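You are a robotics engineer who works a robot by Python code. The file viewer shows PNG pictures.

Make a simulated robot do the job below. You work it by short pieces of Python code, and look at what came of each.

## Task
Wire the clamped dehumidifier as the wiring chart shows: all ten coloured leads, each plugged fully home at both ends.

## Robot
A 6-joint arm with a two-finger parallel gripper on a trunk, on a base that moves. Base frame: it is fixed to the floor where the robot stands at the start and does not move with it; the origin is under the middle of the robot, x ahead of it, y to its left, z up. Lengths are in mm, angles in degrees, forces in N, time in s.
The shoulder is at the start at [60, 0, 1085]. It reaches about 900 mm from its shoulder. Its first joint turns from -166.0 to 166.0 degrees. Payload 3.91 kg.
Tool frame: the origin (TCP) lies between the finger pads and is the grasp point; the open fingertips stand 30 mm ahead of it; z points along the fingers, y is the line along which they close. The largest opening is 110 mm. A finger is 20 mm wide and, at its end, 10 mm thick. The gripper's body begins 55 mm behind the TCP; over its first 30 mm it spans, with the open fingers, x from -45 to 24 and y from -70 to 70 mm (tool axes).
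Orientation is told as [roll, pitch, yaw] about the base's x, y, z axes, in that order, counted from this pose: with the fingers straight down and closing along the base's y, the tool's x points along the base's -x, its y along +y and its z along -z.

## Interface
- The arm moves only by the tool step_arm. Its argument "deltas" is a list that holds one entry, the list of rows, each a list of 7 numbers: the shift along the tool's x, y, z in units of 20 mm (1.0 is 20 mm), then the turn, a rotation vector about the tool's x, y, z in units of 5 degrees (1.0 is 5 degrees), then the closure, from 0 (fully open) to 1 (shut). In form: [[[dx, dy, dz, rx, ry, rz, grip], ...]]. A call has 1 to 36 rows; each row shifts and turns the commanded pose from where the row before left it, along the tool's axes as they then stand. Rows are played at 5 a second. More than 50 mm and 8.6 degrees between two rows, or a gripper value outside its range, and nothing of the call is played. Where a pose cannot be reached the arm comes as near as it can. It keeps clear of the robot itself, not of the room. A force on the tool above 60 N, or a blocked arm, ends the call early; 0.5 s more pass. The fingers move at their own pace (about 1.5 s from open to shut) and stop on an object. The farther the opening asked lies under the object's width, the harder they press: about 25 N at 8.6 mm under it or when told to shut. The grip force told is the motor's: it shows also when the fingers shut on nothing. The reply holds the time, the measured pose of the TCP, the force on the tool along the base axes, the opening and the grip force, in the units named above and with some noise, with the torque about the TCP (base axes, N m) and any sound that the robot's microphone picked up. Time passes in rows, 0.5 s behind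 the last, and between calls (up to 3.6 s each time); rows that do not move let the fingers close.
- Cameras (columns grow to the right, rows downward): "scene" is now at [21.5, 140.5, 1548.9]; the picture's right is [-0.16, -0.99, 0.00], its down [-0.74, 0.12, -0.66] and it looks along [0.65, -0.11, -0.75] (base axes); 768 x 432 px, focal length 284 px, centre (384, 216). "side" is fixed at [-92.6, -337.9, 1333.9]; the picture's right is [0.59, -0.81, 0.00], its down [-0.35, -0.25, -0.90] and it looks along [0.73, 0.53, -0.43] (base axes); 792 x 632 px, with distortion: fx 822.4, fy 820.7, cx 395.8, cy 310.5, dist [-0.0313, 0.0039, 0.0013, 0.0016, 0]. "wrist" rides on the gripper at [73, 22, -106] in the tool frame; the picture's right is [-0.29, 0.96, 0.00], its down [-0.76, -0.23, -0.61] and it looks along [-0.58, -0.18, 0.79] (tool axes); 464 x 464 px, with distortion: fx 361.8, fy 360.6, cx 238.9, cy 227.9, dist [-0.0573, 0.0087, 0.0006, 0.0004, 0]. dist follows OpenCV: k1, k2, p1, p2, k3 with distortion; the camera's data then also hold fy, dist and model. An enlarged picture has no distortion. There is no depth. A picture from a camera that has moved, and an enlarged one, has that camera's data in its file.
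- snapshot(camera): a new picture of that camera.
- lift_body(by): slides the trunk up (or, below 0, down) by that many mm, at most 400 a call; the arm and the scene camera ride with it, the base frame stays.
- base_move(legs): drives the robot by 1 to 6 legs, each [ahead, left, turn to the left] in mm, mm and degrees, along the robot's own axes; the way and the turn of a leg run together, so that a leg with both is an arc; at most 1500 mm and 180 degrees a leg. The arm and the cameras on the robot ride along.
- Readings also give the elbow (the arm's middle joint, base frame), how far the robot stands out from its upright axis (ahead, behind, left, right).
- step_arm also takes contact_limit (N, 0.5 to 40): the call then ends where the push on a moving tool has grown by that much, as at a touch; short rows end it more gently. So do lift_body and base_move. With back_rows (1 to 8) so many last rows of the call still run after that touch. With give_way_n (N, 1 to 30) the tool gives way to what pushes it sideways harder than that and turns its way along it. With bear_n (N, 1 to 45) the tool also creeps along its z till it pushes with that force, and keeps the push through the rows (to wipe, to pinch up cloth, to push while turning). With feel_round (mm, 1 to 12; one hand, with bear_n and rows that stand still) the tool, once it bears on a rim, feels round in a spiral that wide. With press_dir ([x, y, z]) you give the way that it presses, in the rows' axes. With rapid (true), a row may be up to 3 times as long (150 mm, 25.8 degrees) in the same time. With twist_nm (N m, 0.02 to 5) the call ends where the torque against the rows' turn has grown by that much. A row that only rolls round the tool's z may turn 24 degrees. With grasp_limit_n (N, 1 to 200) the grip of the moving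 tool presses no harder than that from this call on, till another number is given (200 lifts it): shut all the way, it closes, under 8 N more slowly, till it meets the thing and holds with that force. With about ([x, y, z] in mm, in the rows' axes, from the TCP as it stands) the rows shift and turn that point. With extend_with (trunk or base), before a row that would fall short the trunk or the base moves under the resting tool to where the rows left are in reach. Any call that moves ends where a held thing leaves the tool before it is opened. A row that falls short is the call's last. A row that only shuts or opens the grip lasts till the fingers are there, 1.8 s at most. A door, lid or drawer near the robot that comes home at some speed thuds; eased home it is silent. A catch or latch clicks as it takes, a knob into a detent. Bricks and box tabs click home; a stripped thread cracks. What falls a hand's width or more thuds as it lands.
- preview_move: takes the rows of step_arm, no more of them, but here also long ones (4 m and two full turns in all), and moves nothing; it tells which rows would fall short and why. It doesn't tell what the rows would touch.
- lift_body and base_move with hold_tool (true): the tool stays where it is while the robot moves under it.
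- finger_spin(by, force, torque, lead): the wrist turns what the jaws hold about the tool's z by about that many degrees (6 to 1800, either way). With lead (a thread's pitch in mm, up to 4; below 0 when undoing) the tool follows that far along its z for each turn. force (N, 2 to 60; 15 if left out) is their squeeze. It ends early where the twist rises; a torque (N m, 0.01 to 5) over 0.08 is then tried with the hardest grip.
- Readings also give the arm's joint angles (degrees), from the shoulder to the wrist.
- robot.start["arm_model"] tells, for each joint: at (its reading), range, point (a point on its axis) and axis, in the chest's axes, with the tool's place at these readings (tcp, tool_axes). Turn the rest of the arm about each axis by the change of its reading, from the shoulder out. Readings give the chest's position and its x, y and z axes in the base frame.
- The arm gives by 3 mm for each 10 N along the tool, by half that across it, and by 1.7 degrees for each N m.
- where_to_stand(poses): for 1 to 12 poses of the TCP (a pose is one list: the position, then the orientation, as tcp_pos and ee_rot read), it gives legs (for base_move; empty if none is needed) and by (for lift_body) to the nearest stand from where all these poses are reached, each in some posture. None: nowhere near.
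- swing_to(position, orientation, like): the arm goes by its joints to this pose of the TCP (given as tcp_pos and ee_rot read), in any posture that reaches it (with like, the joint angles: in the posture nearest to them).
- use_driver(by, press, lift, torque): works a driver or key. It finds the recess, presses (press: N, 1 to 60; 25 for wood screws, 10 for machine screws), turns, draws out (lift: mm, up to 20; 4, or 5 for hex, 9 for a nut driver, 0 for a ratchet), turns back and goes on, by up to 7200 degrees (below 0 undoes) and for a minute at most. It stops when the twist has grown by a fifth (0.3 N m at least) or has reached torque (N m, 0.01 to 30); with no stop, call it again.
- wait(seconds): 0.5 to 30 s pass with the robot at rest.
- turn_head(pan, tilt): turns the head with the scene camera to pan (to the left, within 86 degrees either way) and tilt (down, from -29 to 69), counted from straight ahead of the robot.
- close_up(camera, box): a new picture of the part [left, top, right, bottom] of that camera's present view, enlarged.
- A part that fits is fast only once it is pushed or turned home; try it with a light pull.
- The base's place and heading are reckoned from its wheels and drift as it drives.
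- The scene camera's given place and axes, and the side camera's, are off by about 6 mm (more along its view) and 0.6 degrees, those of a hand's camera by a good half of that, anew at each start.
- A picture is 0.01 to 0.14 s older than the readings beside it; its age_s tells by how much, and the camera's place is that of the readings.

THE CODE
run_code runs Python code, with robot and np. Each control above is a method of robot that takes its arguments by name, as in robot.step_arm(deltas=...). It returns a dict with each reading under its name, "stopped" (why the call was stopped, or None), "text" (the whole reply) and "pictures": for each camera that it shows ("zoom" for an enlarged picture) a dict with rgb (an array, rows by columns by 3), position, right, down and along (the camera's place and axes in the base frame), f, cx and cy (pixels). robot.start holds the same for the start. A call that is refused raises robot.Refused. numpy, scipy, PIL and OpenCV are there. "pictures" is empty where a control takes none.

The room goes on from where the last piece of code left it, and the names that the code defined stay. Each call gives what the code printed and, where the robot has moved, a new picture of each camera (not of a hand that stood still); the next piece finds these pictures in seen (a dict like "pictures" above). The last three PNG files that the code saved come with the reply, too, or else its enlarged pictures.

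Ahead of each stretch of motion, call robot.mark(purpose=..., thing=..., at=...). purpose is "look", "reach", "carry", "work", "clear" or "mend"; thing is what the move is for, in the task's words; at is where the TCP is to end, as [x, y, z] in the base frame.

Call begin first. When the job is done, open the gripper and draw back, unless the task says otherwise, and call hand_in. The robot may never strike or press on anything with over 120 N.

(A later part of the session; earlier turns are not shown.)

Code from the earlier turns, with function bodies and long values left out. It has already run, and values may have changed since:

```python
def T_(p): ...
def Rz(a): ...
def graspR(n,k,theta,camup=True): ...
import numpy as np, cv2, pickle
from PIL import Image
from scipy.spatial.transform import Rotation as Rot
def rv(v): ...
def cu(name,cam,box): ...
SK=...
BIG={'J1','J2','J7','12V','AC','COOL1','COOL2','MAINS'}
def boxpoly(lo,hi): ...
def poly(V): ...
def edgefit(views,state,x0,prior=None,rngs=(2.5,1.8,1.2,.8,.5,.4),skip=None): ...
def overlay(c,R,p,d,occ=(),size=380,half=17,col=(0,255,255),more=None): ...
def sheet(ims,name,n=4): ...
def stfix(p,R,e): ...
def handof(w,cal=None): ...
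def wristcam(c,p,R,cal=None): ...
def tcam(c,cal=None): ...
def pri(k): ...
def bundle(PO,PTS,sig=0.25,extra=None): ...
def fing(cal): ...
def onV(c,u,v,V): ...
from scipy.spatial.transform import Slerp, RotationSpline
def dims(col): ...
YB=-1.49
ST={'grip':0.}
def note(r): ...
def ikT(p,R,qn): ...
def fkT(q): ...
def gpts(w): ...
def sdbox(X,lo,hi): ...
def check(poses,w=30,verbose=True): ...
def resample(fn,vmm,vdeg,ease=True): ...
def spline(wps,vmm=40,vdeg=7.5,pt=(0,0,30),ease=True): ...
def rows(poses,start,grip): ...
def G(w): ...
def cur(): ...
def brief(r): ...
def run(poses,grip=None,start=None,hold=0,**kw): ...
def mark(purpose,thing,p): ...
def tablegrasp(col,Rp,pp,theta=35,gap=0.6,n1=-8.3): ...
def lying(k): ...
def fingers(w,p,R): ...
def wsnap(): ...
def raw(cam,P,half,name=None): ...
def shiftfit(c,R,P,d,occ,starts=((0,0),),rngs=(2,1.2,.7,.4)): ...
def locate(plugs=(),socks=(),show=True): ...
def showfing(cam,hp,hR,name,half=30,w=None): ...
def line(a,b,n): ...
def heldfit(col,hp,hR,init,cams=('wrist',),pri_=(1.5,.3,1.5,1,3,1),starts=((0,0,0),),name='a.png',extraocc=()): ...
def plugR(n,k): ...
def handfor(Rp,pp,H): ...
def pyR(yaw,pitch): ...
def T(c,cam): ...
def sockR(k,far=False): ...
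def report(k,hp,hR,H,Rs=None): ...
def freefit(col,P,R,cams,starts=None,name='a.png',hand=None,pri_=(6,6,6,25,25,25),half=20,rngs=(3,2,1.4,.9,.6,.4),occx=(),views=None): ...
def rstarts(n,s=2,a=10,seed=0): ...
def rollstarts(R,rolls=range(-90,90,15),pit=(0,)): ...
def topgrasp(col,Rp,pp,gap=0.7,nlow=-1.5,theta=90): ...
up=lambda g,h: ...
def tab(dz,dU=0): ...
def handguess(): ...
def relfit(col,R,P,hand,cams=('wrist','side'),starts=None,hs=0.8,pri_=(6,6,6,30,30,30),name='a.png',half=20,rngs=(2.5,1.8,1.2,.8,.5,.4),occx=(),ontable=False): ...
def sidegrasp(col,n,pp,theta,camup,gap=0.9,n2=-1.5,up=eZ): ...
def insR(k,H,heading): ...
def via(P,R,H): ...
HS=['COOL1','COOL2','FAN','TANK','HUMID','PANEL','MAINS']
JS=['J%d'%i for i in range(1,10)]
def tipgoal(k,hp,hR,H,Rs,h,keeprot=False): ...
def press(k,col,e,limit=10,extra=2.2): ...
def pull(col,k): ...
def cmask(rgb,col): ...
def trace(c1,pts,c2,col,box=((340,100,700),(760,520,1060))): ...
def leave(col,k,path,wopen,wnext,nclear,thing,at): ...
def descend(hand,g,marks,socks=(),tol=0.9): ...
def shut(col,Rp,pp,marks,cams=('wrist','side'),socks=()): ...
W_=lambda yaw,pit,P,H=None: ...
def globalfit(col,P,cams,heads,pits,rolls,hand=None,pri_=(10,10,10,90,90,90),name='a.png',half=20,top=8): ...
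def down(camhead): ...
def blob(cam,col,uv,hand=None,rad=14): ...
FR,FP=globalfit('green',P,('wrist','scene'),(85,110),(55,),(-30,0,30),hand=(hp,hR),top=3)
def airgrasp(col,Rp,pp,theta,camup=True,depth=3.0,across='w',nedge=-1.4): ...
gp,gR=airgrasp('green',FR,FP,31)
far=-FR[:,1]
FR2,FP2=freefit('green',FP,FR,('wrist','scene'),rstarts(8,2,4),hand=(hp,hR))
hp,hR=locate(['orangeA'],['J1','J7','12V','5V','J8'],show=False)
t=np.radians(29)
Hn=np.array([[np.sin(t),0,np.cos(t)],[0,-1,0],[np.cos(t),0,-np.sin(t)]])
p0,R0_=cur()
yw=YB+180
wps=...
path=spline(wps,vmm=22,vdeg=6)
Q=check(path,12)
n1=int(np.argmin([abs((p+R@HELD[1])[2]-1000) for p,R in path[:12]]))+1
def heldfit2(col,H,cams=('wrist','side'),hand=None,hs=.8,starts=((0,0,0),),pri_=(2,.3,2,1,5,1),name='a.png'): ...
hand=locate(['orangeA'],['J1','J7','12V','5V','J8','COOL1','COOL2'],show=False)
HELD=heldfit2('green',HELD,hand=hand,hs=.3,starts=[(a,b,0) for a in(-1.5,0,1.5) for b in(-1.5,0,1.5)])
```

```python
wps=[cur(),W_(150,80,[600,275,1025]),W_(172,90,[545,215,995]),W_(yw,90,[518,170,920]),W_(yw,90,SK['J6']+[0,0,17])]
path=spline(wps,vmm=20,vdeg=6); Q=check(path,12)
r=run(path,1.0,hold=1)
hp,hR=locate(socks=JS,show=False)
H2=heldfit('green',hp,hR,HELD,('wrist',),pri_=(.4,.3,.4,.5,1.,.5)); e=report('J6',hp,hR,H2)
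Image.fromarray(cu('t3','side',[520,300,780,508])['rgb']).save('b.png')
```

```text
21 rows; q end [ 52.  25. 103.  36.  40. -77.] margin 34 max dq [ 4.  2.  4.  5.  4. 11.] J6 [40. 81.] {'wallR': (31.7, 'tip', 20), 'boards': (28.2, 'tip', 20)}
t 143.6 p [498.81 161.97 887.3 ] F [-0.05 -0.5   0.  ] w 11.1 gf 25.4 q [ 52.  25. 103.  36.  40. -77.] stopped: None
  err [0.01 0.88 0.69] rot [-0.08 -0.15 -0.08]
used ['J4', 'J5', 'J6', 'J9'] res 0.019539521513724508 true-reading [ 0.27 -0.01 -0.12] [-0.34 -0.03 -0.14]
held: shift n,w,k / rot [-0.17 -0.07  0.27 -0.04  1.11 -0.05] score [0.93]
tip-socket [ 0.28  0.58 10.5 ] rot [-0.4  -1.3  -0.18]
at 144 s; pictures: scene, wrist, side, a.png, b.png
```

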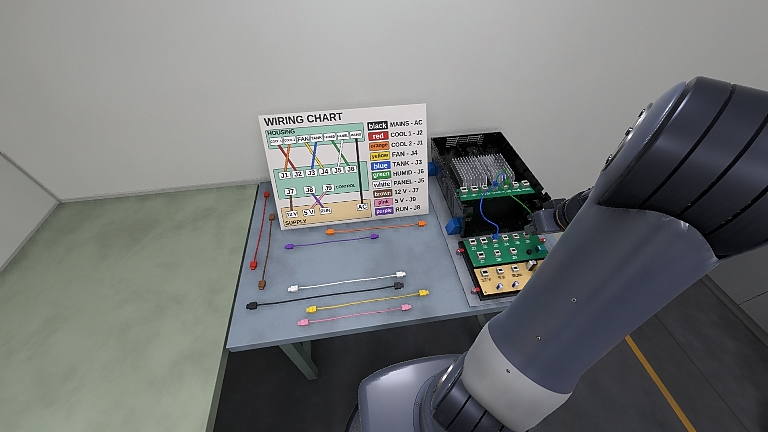

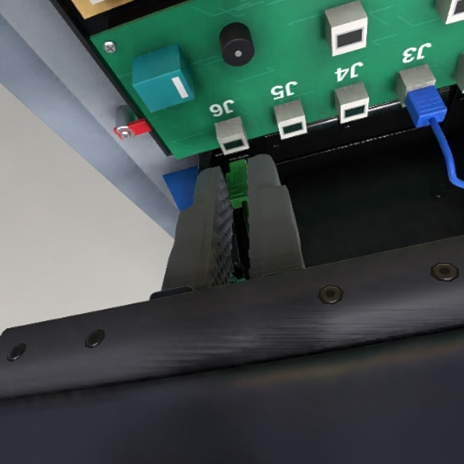

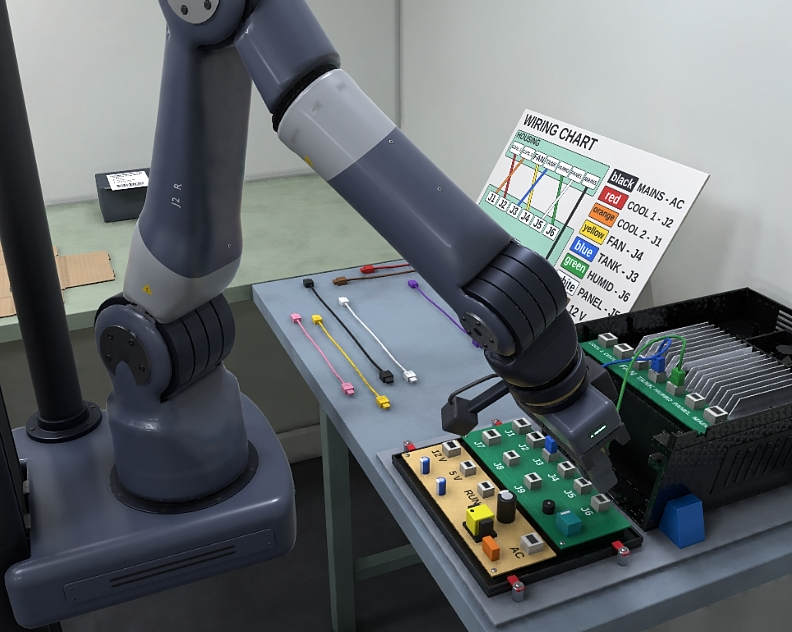

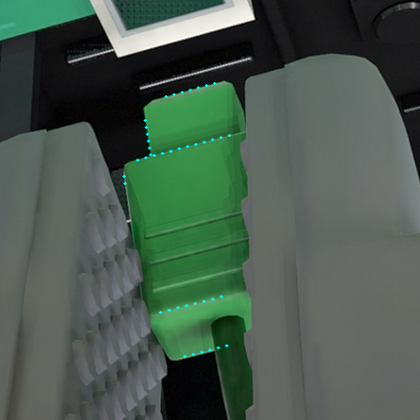

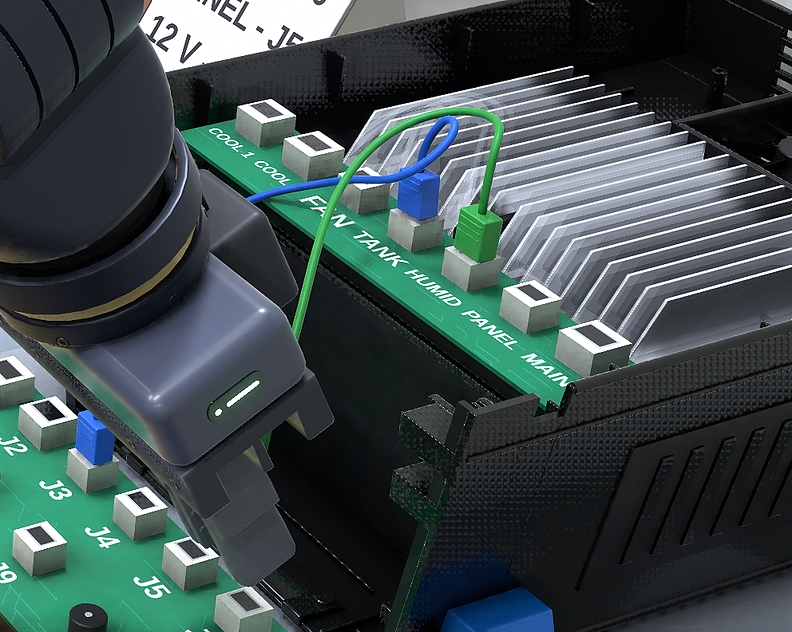

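```python
def plugin(k,col,hand,H,Rs,socks,plugs=()):
    hp,hR=hand
    for it in range(3):
        e=report(k,hp,hR,H,Rs)
        if e[2]<4.2 and np.abs(e[:2]).max()<1.25: break
        tg=tipgoal(k,hp,hR,H,Rs,2.6 if it==0 else 2.0); n=max(2,int(np.linalg.norm(tg[0]-hp)/3))
        r=run(line((hp,hR),tg,n),1.0,start=(hp,hR),contact_limit=5)
        hp,hR=locate(plugs,socks,show=False)
        if r['stopped']: report(k,hp,hR,H,Rs); return False
    else:
        e=report(k,hp,hR,H,Rs)
    r=press(k,col,e); snap='snap' in r['text']
    hp,hR=locate(plugs,socks,show=False); e=report(k,hp,hR,H,Rs)
    if snap: pull(col,k)
    Image.fromarray(raw('wrist',SK[k],20)['rgb']).save('a.png')
    return snap
HELD=(Slerp([0,1],Rot.from_matrix([HELD[0],H2[0]]))(.5).as_matrix(),(HELD[1]+H2[1])/2)
print(plugin('J6','green',(hp,hR),HELD,sockR('J6'),['J4','J5','J9','J8','J2','J1']))
```

```text
tip-socket [ 0.34  0.54 10.41] rot [-0.41 -0.74 -0.2 ]
t 144.3 p [498.73 161.92 879.8 ] F [-0.17  0.48 -0.2 ] w 11.1 gf 24.8 q [ 52.  26. 102.  35.  40. -76.] stopped: None
  err [-0.53  0.85  0.2 ] rot [ 0.57  0.07 -0.24]
used ['J4', 'J5', 'J9'] res 0.028676923638316604 true-reading [ 0.59 -0.72 -0.54] [-0.23  0.13  0.12]
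tip-socket [-0.08  0.33  2.21] rot [ 0.34  0.2  -0.12]
t 147.4 p [499.29 161.56 871.  ] F [-0.59 -1.16  5.5 ] w 11.1 gf 25.5 q [ 52.  27. 103.  36.  39. -78.] stopped: None heard: snap
  err [ 0.5  -0.1   3.21] rot [-0.18 -0.09  0.11]
used ['J4', 'J5', 'J9'] res 0.03543588630703747 true-reading [-0.23 -0.45 -0.44] [-0.23  0.01 -0.04]
tip-socket [-0.18  0.1  -6.44] rot [ 0.16 -0.02 -0.17]
t 149.5 p [499.43 161.52 871.  ] F [-1.53  0.03  1.9 ] w 11.1 gf 25.3 q [ 52.  27. 103.  36.  39. -77.] stopped: None
  err [ 0.14 -0.04 -4.01] rot [ 0.1   0.3  -0.05]
pull: moved [ 0.14 -0.04  0.  ]
True
at 150 s; pictures: scene, wrist, side, a.png
```

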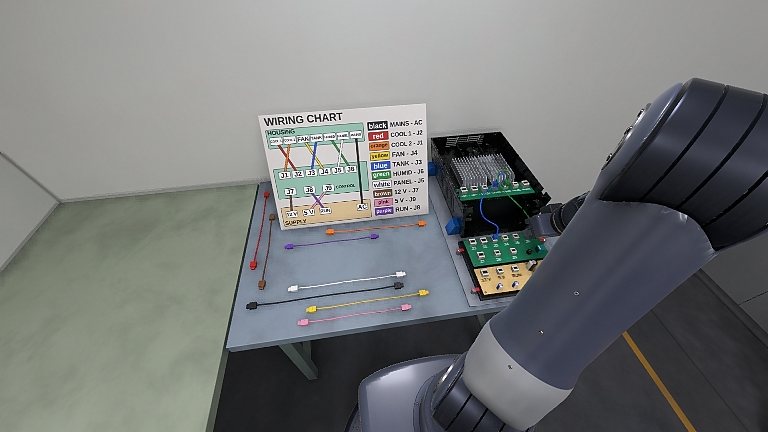

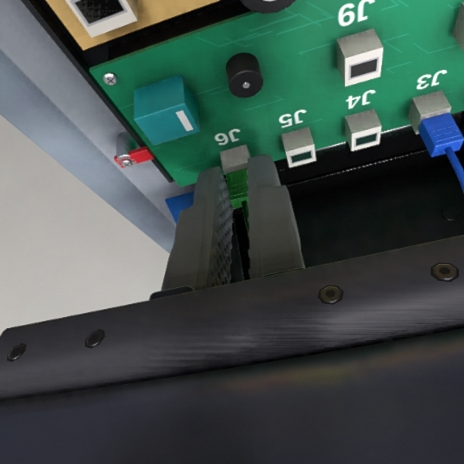

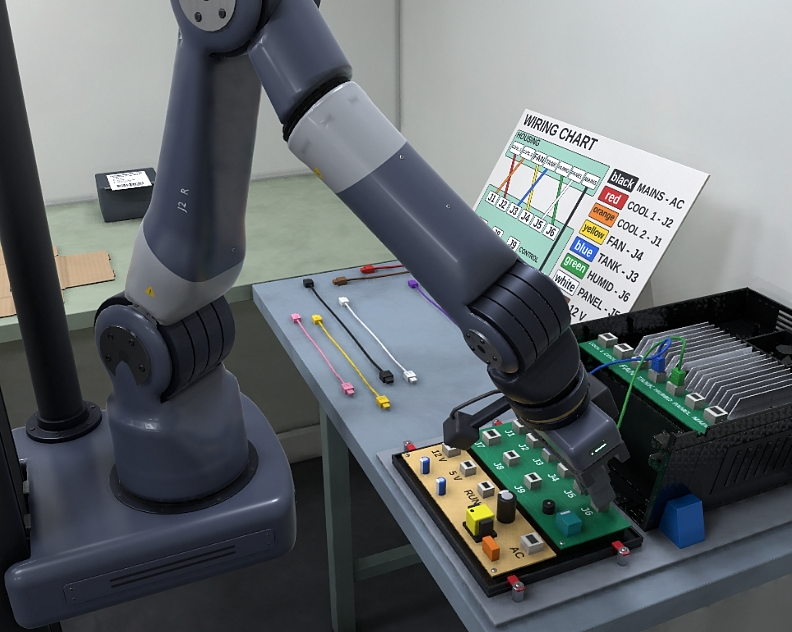

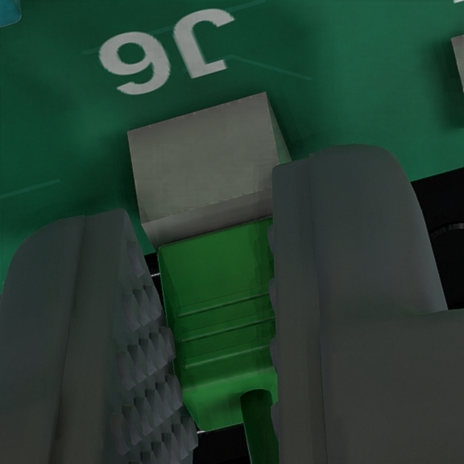

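```python
r=pull('green','J6')
def sockpoly(k):
    a,b=(7.7,7.25) if k in BIG else (6.7,5.85); return (poly(boxpoly((-a,-b,-10),(a,b,0))),Rz(YB),SK[k])
def seated(k,col,cam='side',hand=None,show=None):
    d=dims(col); c0=raw(cam,SK[k]+[0,0,5],18); c=wristcam(c0,*hand) if cam=='wrist' else tcam(c0)
    occ=(fingers(ST['r']['gripper_width'],*hand) if hand else [])
    st=lambda x,vi:(rv(x[3:6])@sockR(k),SK[k]+x[:3],d)
    x,sc=max([edgefit([(c,occ)],st,[0,0,z,0,0,0],prior=lambda x:x/np.array([.1,.1,3,1,1,1]),skip=lambda X,Xw:X[:,0]>0.05,rngs=(1.2,.8,.5,.35)) for z in(-.5,.5,1.5)],key=lambda o:o[1][0])
    print(k,col,cam,'gap %.2f'%x[2],x,'score %.2f'%sc[0]); return overlay(c,*st(x,0),occ,size=300)
hand=locate(socks=['J4','J5','J9'],show=False)
sheet([seated('J6','green','wrist',hand),seated('J3','blue','wrist',hand),seated('HUMID','green'),seated('TANK','blue')],'a.png')
```

```text
t 150.8 p [499.43 161.52 871.  ] F [-1.84 -0.04  1.2 ] w 11.1 gf 25.1 q [ 52.  27. 103.  36.  39. -77.] stopped: stopped in row 4: the force on the tool changed by as much as was asked; the commanded pose now lies on the row's line, as far along as the tool got
  err [ 0.    0.   -2.83] rot [ 0.09 -0.    0.05]
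pull: moved [0. 0. 0.]
used ['J4', 'J5', 'J9'] res 0.046624684066174225 true-reading [-0.22 -0.56 -0.44] [-0.23 -0.02  0.06]
J6 green wrist gap 0.73 [-0.02 -0.    0.73  0.02 -0.46 -0.12] score 0.92
J3 blue wrist gap -0.07 [-0.04  0.17 -0.07 -0.35  1.87  0.6 ] score 0.90
HUMID green side gap -0.52 [ 0.03 -0.22 -0.52 -0.22  2.63  0.99] score 0.78
TANK blue side gap 0.57 [-0.04  0.11  0.57 -5.58 -0.46 -0.97] score 0.78
at 151 s; pictures: scene, wrist, side, a.png
```

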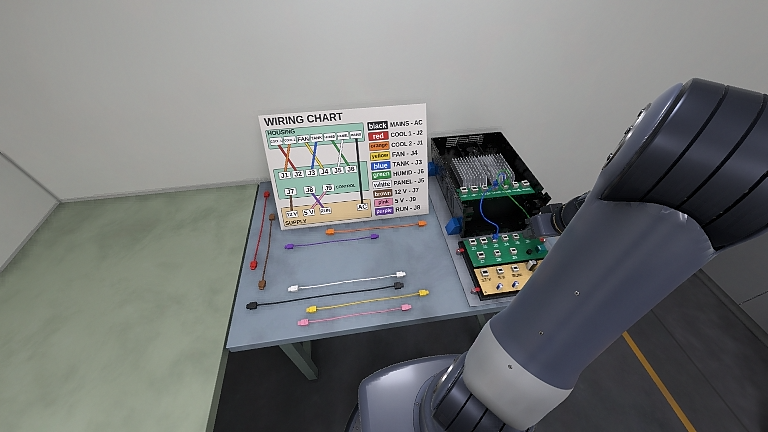

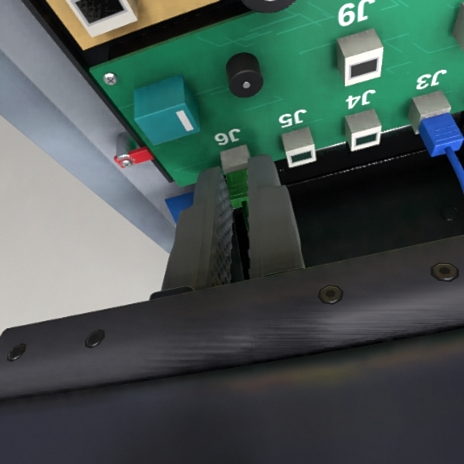

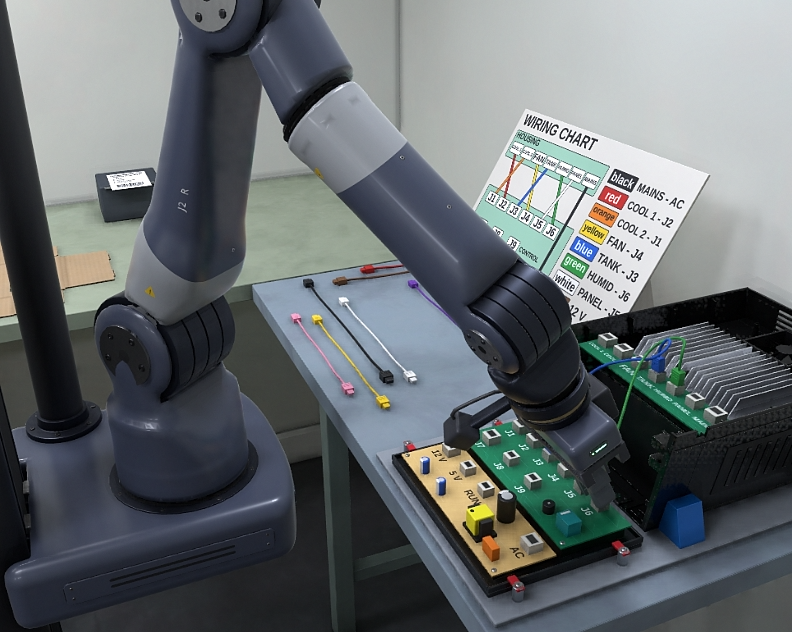

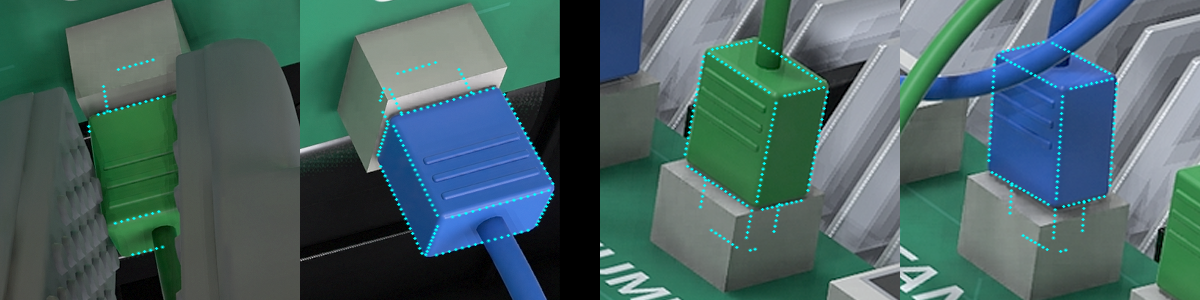

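```python
p0,R0_=cur(); mark('work','green plug into J6',p0)
r=run(line((p0,R0_),(p0+[0,0,-5.5],R0_),8),1.0,contact_limit=15)
hand=locate(socks=['J4','J5','J9'],show=False)
sheet([seated('J6','green','wrist',hand),seated('J3','blue','wrist',hand)],'a.png')
```

```text
t 152.7 p [499.14 161.82 870.3 ] F [ 2.11 -2.59  9.3 ] w 11.1 gf 25.4 q [ 52.  27. 103.  37.  38. -79.] stopped: None
  err [-0.29  0.29  4.8 ] rot [-0.29 -0.69 -0.14]
used ['J4', 'J5', 'J9'] res 0.01362235180474452 true-reading [-0.35 -0.6  -0.85] [-0.1   0.09  0.03]
J6 green wrist gap -0.27 [-0.01  0.03 -0.27 -0.13 -0.91 -0.22] score 0.94
J3 blue wrist gap 0.10 [-0.01  0.07  0.1   0.27 -1.07  0.54] score 0.91
at 153 s; pictures: scene, wrist, side, a.png
```

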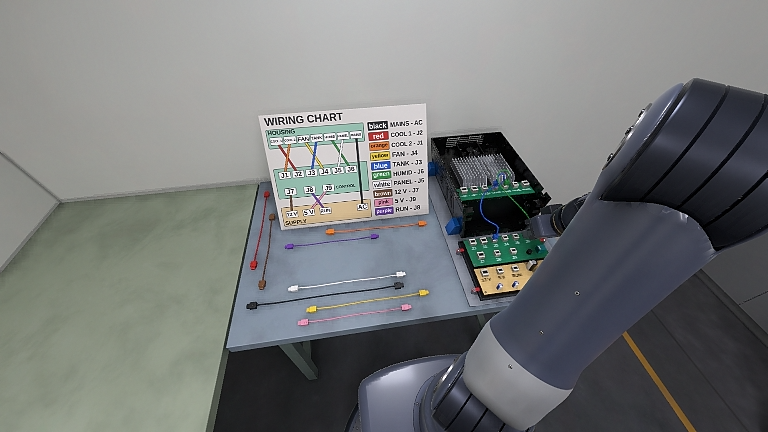

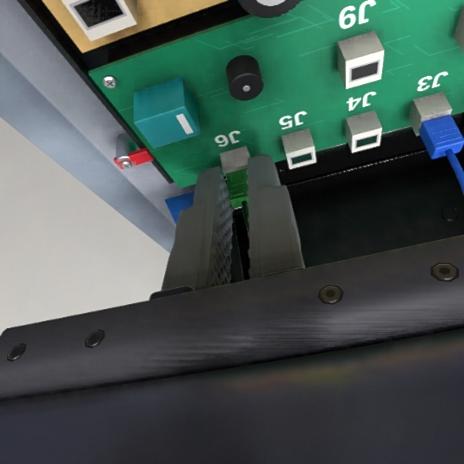

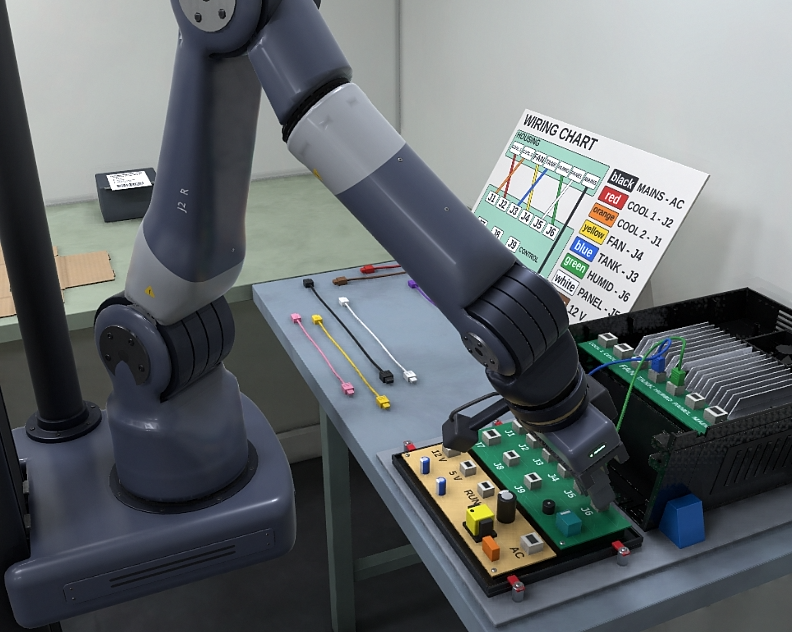

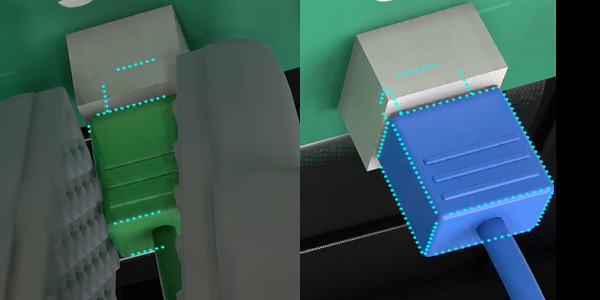

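```python
p0,R0_=cur()
r=run(line((p0,R0_),(p0+[0,0,-1.6],R0_),3),1.0,contact_limit=6)
hand=locate(socks=['J4','J5','J9'],show=False)
sheet([seated('J6','green','wrist',hand),seated('J3','blue','wrist',hand)],'a.png')
gp,gR=tablegrasp('white',*lying('whiteA'))
pre=(gp+np.array([0,0,14.])-gR[:,2]*4,gR)
p0,R0_=cur(); sl=Slerp([0,1],Rot.from_matrix([R0_,gR]))
path=spline([cur(),(p0-R0_[:,2]*22+[0,0,8],R0_),(np.array([455,200,965.]),sl(.1).as_matrix()),(np.array([455,400,960.]),sl(.7).as_matrix()),(pre[0]+[0,-12,55],gR),pre],vmm=34); Q=check(path,20)
```

```text
t 153.4 p [499.14 161.82 870.2 ] F [-0.33 -0.43 12.  ] w 11.1 gf 25.3 q [ 52.  27. 103.  37.  38. -79.] stopped: None
  err [0.  0.  1.5] rot [ 0.09 -0.    0.05]
used ['J4', 'J5', 'J9'] res 0.015525703049659317 true-reading [-0.35 -0.63 -0.83] [-0.17  0.09  0.  ]
J6 green wrist gap -0.33 [-0.01  0.03 -0.33 -0.16 -1.11 -0.16] score 0.94
J3 blue wrist gap -0.01 [-0.04  0.14 -0.01 -0.32  1.84  0.49] score 0.90
22 rows; q end [-39.  41. 103. -40.  81. -27.] margin 29 max dq [7. 6. 2. 7. 4. 5.] J6 [40. 86.] {'table': (16.9, 'tip', 21), 'wallR': (31.6, 'tip', 0), 'boards': (22.1, 'tip', 0)}
at 153 s; pictures: scene, wrist, side, a.png
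```

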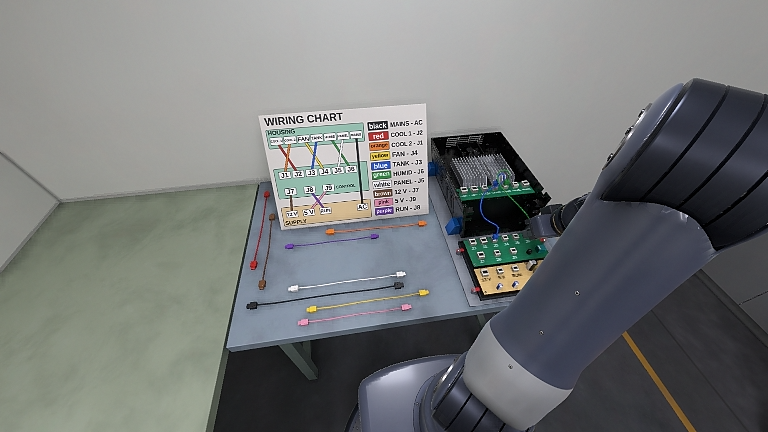

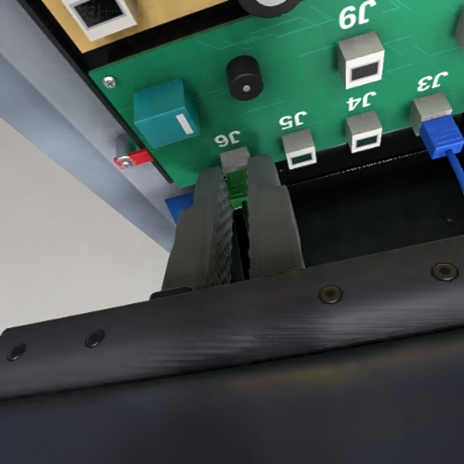

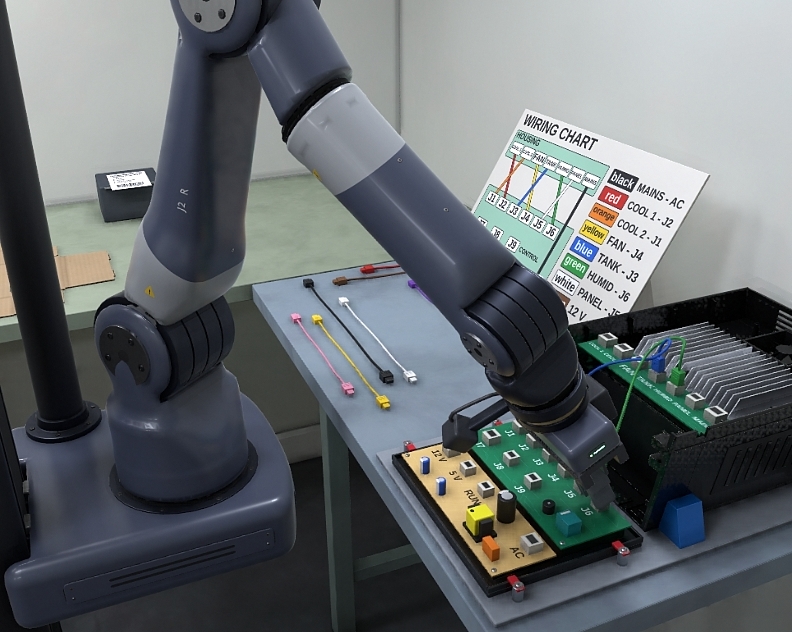

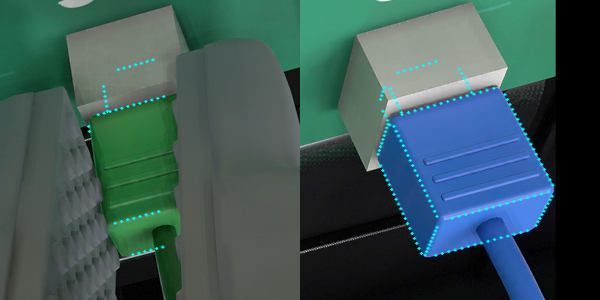

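```python
def leave(col,k,path,wopen,wnext,nclear,thing,at):
    p0,R0_=cur(); mark('clear','%s plug in %s'%(col,k),path[nclear-1][0])
    Fz=T_(ST['r']['ft_force'])[2]; dz=Fz*0.33 if abs(Fz)>2 else 0.
    st=(p0-[0,0,dz],R0_)
    r=run([(p0,R0_)]*3+path[:nclear],[ST['grip']]+[G(wopen)]*(2+nclear),start=st)
    if r['stopped']: return r
    mark('reach',thing,at)
    return run(path[nclear:],G(wnext),start=path[nclear-1],hold=1)
r=leave('green','J6',path,16,19,3,'white lead, first plug',gp)
hp,hR=locate(['whiteA','blackA','yellowA','pinkA','orangeA','purpleA'],['J1','J7','12V'],show=False)
print(gp-hp)
sheet([seated('J6','green'),seated('J3','blue'),seated('HUMID','green'),seated('TANK','blue')],'a.png')
Image.fromarray(cu('t3','side',[520,300,780,508])['rgb']).save('b.png')
```

```text
t 155.4 p [473.21 169.72 928.6 ] F [ 0.2  -0.93 -0.3 ] w 15.8 gf 0.0 q [ 53.  18. 103.  29.  47. -73.] stopped: None
  err [-0.31 -0.72 -1.4 ] rot [0.15 0.2  0.01]
t 160.3 p [477.58 526.53 841.3 ] F [-0.46  0.19 -0.8 ] w 18.8 gf 0.0 q [-38.  41. 104. -40.  80. -28.] stopped: None
  err [-1.52 -0.57  0.11] rot [-0.09  0.35 -0.08]
Traceback (most recent call last):
  File "code80", line 11, in <module>
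    hp,hR=locate(['whiteA','blackA','yellowA','pinkA','orangeA','purpleA'],['J1','J7','12V'],show=False)
          ~~~~~~^^^^^^^^^^^^^^^^^^^^^^^^^^^^^^^^^^^^^^^^^^^^^^^^^^^^^^^^^^^^^^^^^^^^^^^^^^^^^^^^^^^^^^^^
ValueError: need at least one array to concatenate
at 160 s; pictures: scene, wrist, side, 750_zoom.png, 752_zoom.png, 754_zoom.png
```

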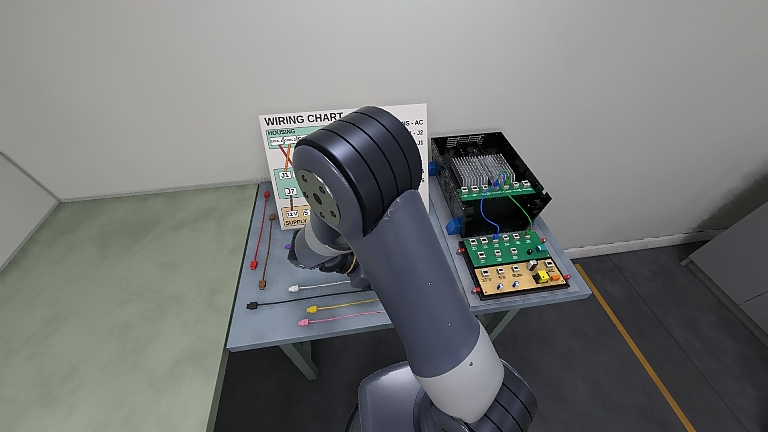

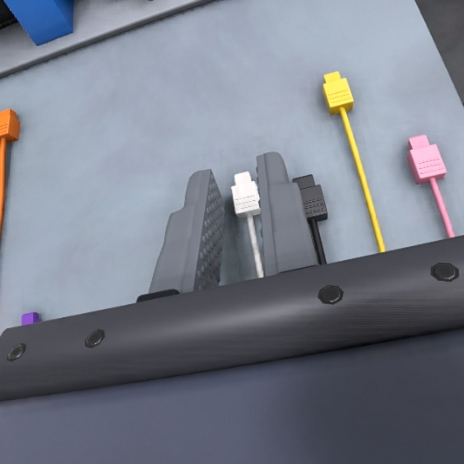

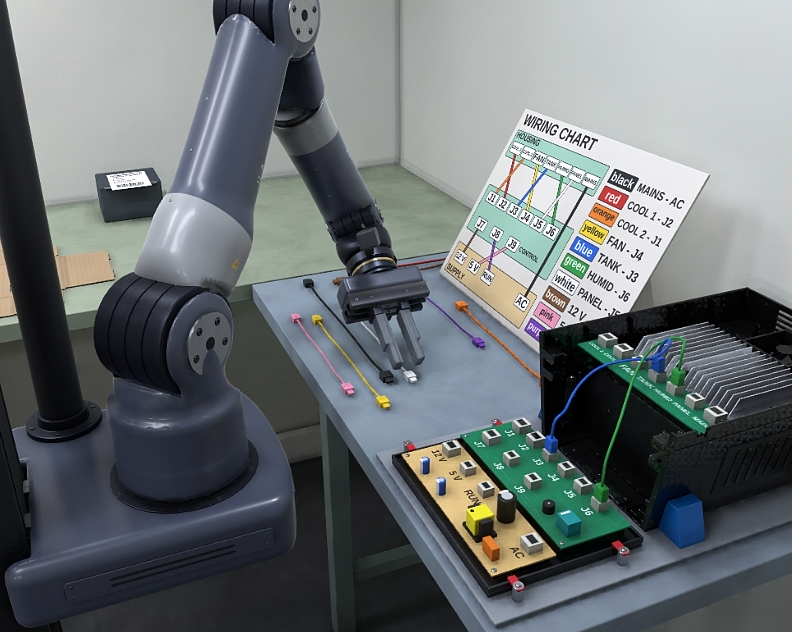

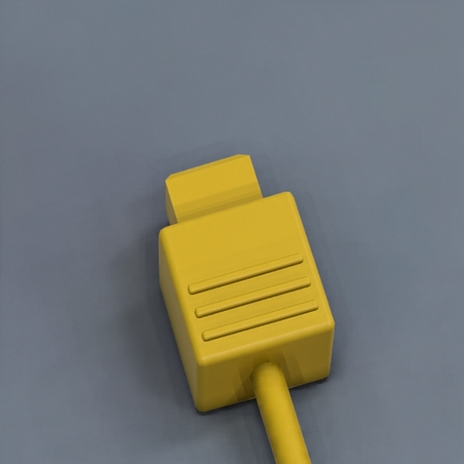

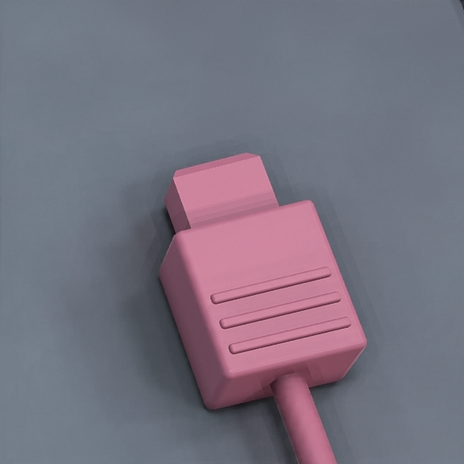

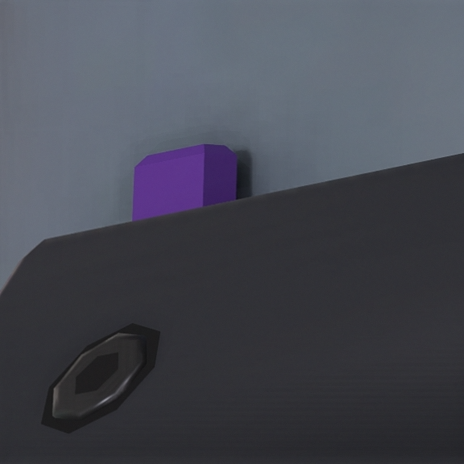

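```python
_ef=edgefit
def edgefit(views,state,x0,prior=None,**k):
    try: return _ef(views,state,x0,prior=prior,**k)
    except ValueError: return np.array(x0,float),[0.]
hp,hR=locate(['whiteA','blackA','yellowA','pinkA'],show=False)
print(gp-hp)
def seated(k,col,cam='side',hand=None,show=None):
    d=dims(col); c0=raw(cam,SK[k]+[0,0,5],18); c=wristcam(c0,*hand) if cam=='wrist' else tcam(c0)
    occ=(fingers(ST['r']['gripper_width'],*hand) if hand else [])+[(poly(boxpoly((-4,-6,-9),(4,6,-.9))),Rz(YB),SK[k])]
    st=lambda x,vi:(rv(x[3:6])@sockR(k),SK[k]+x[:3],d)
    x,sc=max([edgefit([(c,occ)],st,[0,0,z,0,0,0],prior=lambda x:x/np.array([.15,.15,3,3,3,2]),skip=lambda X,Xw:X[:,0]>0.05,rngs=(1.2,.8,.5,.35)) for z in(-.5,.5,1.5)],key=lambda o:o[1][0])
    print(k,col,cam,'gap %.2f'%x[2],x,'score %.2f'%sc[0]); return overlay(c,*st(x,0),occ,size=300)
sheet([seated('J6','green'),seated('J3','blue'),seated('HUMID','green'),seated('TANK','blue')],'a.png')
Image.fromarray(cu('t3','side',[520,300,780,508])['rgb']).save('b.png')
Image.fromarray(cu('t2','scene',[440,150,580,270])['rgb']).save('c.png')
```

```text
used ['whiteA', 'blackA', 'yellowA', 'pinkA'] res 0.07839342301179704 true-reading [ 0.3   0.75 -1.95] [ 0.02 -0.1   0.36]
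[  1.14  -3.45 -14.45]
J6 green side gap -0.20 [-0.15  0.07 -0.2   0.5  -0.12  0.69] score 0.90
J3 blue side gap 0.14 [-0.08  0.03  0.14  0.46 -0.03  0.97] score 0.90
HUMID green side gap -0.57 [ 0.05 -0.2  -0.57 -0.27  2.71  1.05] score 0.81
TANK blue side gap 0.57 [-0.03  0.11  0.57 -5.5  -0.54 -0.67] score 0.79
at 160 s; pictures: a.png, b.png, c.png
```

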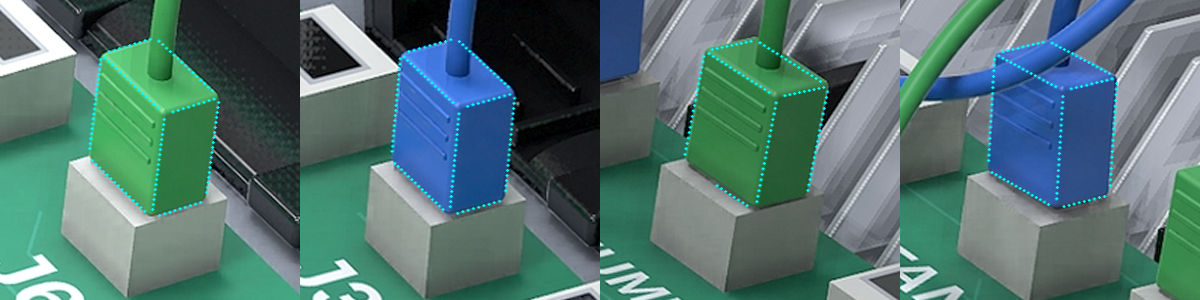

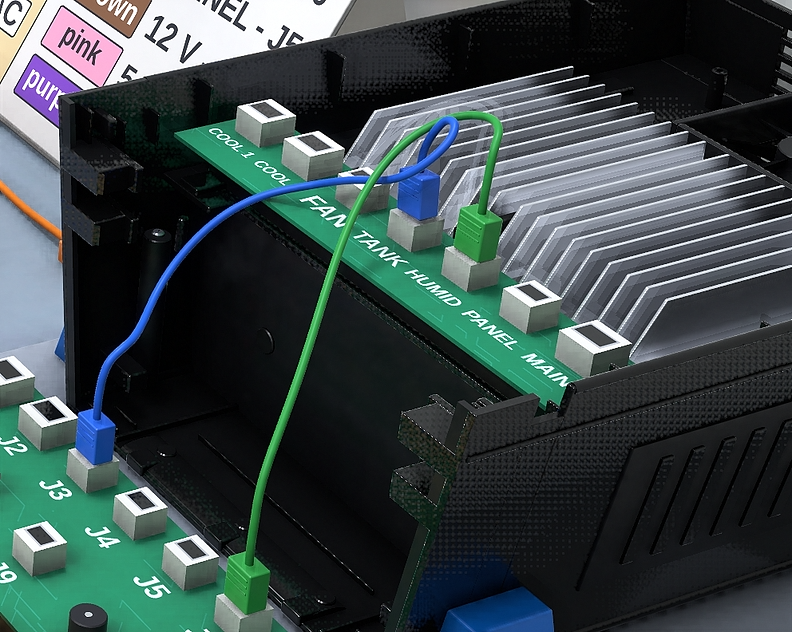

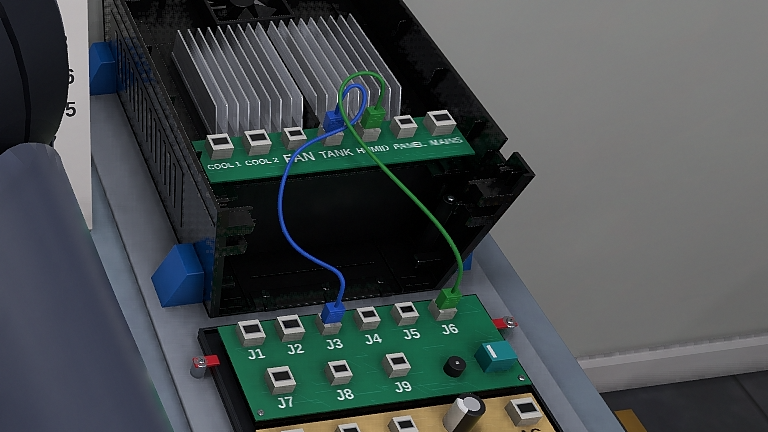

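```python
def shut(col,Rp,pp,marks,cams=('wrist','side'),socks=()):
    r=run([cur()],1.0,hold=3)
    hp,hR=locate(marks,socks,show=False)
    H0=(hR.T@Rp,hR.T@(pp-hp)); H0[1][1]=0; print('expected',H0[1])
    return heldfit2(col,H0,cams,hand=(hp,hR),hs=.3,pri_=(.8,.3,.4,1,2,1))
hp,hR,e=descend((hp,hR),(gp,gR),['whiteA','blackA','yellowA','pinkA'])
if e[2]<0.9 and np.abs(e[:2]).max()<1.8:
    HELD=shut('white',*lying('whiteA'),['blackA','yellowA','pinkA'])
```

```text
t 162.2 p [477.41 523.87 825.7 ] F [-0.38 -0.34 -0.2 ] w 18.8 gf 0.0 q [-38.  43. 104. -41.  78. -26.] stopped: None
  err [-1.61  0.05  1.1 ] rot [-0.09  0.35 -0.08]
used ['whiteA', 'blackA', 'yellowA', 'pinkA'] res 0.03669219733140944 true-reading [ 1.13  0.51 -0.15] [ 0.1  -0.07  0.34]
off [-0.48  0.56  0.65] in tool [ 0.22  0.49 -0.82]
t 163.6 p [477.73 523.72 825.2 ] F [-0.14 -0.55  0.1 ] w 10.9 gf 25.1 q [-38.  43. 104. -41.  78. -26.] stopped: None
  err [ 0.32 -0.16 -0.5 ] rot [ 0.1  -0.06  0.28]
used ['blackA', 'yellowA', 'pinkA'] res 0.04487955416604591 true-reading [ 1.09  0.4  -0.24] [-0.06  0.02  0.05]
expected [-2.62  0.   35.29]
held [-2.43  0.23 35.09] theta 33.9 x [-0.05 -0.22  0.28 -0.13  1.    0.33  0.11 -0.06 -0.11] score [0.93 0.9 ] []
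at 164 s; pictures: scene, wrist, side, a.png
```

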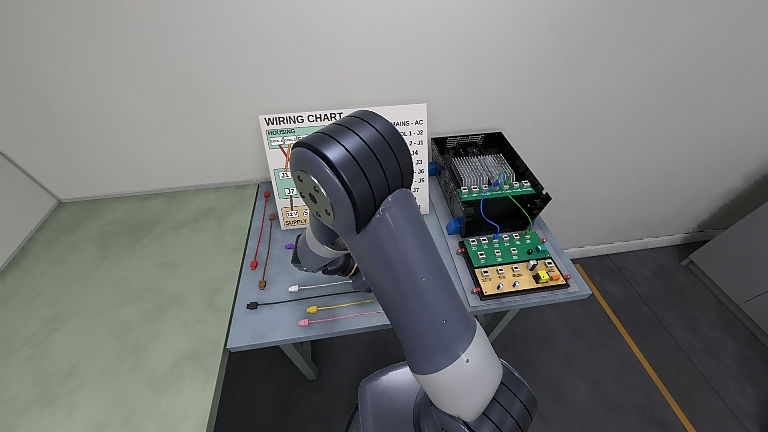

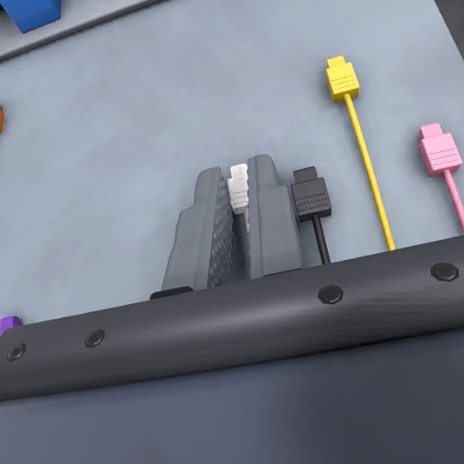

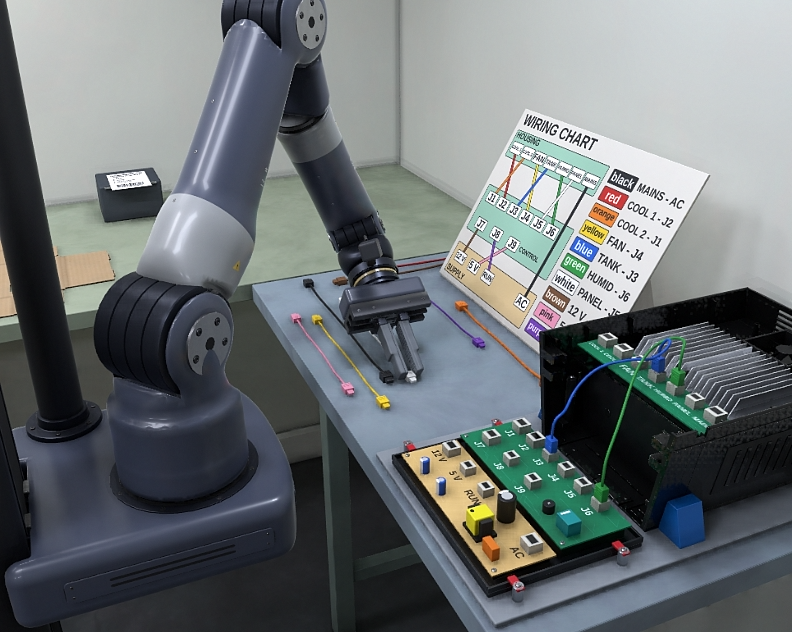

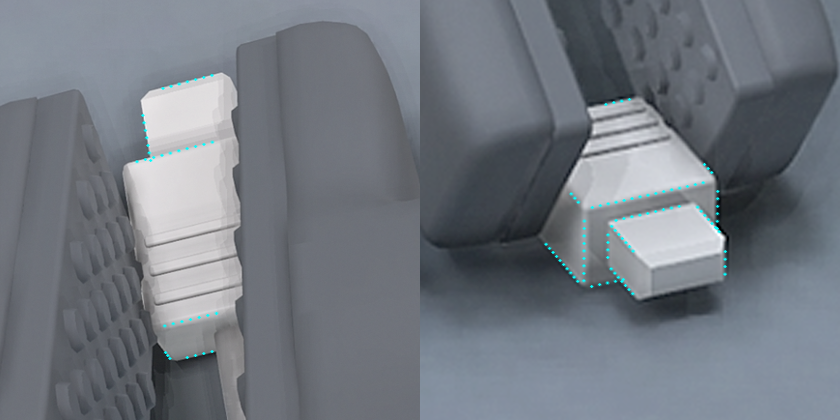

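```python
p0,R0_=cur(); yw=YB+180
wps=[cur(),(p0+[0,0,35],R0_),W_(268,30,[495,495,930]),W_(268,55,[560,445,1020]),W_(268,62,[608,365,1035]),W_(262,70,[620,292,1012]),W_(228,84,[662,228,972]),W_(195,90,[668,182,944]),W_(yw,90,[650,168,935])]
path=spline(wps,vmm=18,vdeg=5); Q=check(path,12)
mark('carry','white lead to PANEL',handfor(sockR('PANEL'),SK['PANEL'],HELD)[0])
n1=int(np.argmin([abs((p+R@HELD[1])[1]-215) for p,R in path]))+1; print(n1)
r=run(path[:n1],1.0)
Image.fromarray(cu('t2','scene',[405,135,525,235])['rgb']).save('c.png')
```

```text
46 rows; q end [ 39.  28.  84.  31.  44. -57.] margin 22 max dq [4. 4. 3. 4. 4. 5.] J6 [44. 93.] {'table': (6.8, 'tip', 0), 'housing': (15.8, 'tip', 43), 'wallR': (32.5, 'tip', 45)}
37
t 168.6 p [ 579.45  418.32 1062.8 ] F [ 0.04  0.72 -0.3 ] w 10.9 gf 24.7 q [  6.  16.  77.   2.  88. -95.] stopped: None
t 173.0 p [648.85 198.42 990.9 ] F [0.14 0.55 1.1 ] w 10.8 gf 25.2 q [ 39.  36.  67.  32.  74. -86.] stopped: None
  err [-0.37 -1.91 -0.89] rot [ 0.51 -0.07  0.09]
at 173 s; pictures: scene, wrist, side, c.png
```

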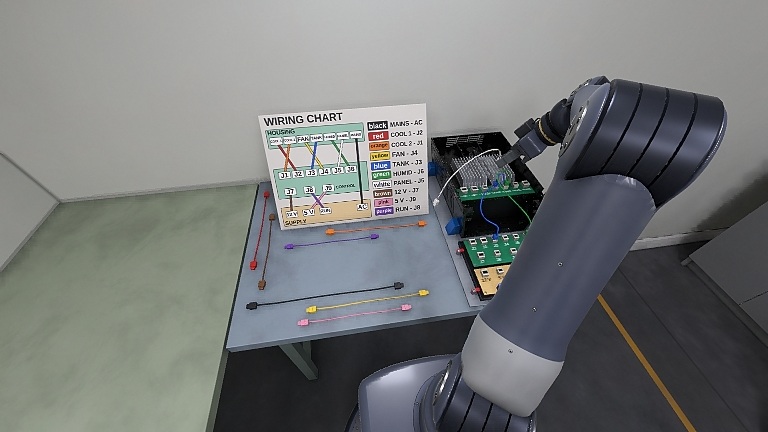

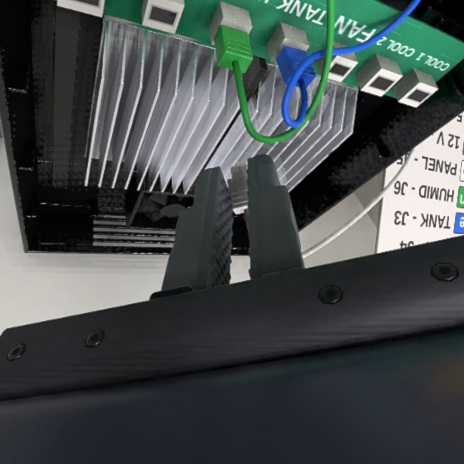

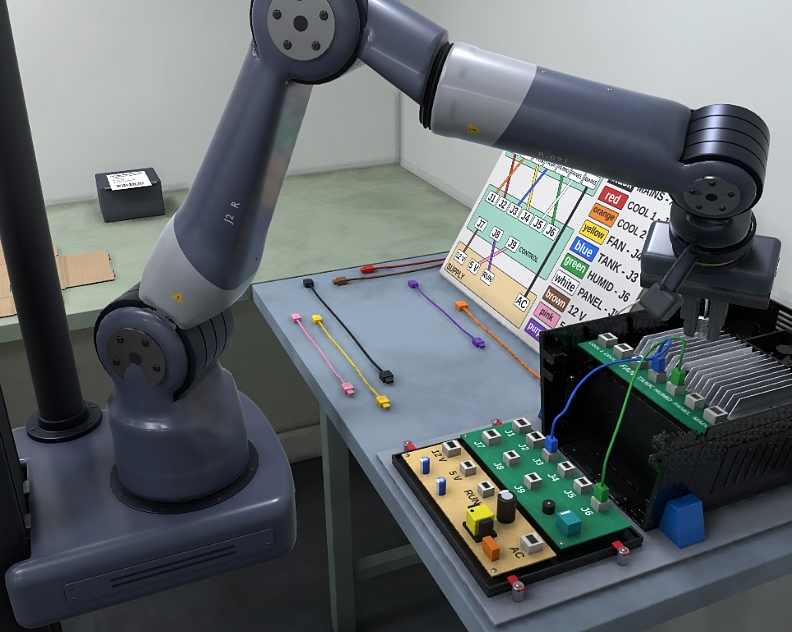

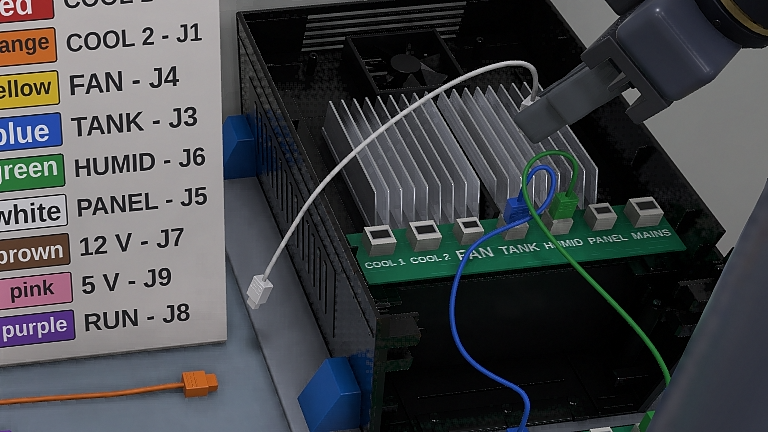

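```python
wps=[path[n1-1],W_(195,90,[664,180,945]),W_(yw,90,[642,167,935]),W_(yw,90,SK['PANEL']+[0,0,7.3+5.5])]
path=spline(wps,vmm=12,vdeg=5); Q=check(path,12)
r=run(path,1.0,start=wps[0],hold=1)
hp,hR=locate(socks=HS,show=False)
H2=heldfit('white',hp,hR,HELD,('wrist',),pri_=(.4,.3,.4,.5,1.,.5)); e=report('PANEL',hp,hR,H2)
Image.fromarray(cu('t2','scene',[405,135,525,235])['rgb']).save('c.png')
```

```text
12 rows; q end [ 42.  26.  88.  32.  44. -61.] margin 43 max dq [1. 1. 3. 1. 4. 5.] J6 [44. 72.] {'housing': (18.3, 'tip', 7), 'wallR': (31.4, 'tip', 9)}
t 176.2 p [599.68 166.44 958.7 ] F [ 0.06 -0.89  0.2 ] w 10.8 gf 24.5 q [ 42.  26.  88.  32.  44. -61.] stopped: None
  err [-2.68 -1.2  -0.99] rot [ 0.34  0.22 -0.  ]
used [] res None true-reading [ 2.26  0.04 -1.45] [-0.14 -0.01 -0.14]
held: shift n,w,k / rot [-0.01 -0.03  0.2  -0.09 -0.11  0.17] score [0.88]
tip-socket [-0.76 -1.08  2.99] rot [ 0.03  0.32 -0.06]
at 176 s; pictures: scene, wrist, side, a.png, c.png
```

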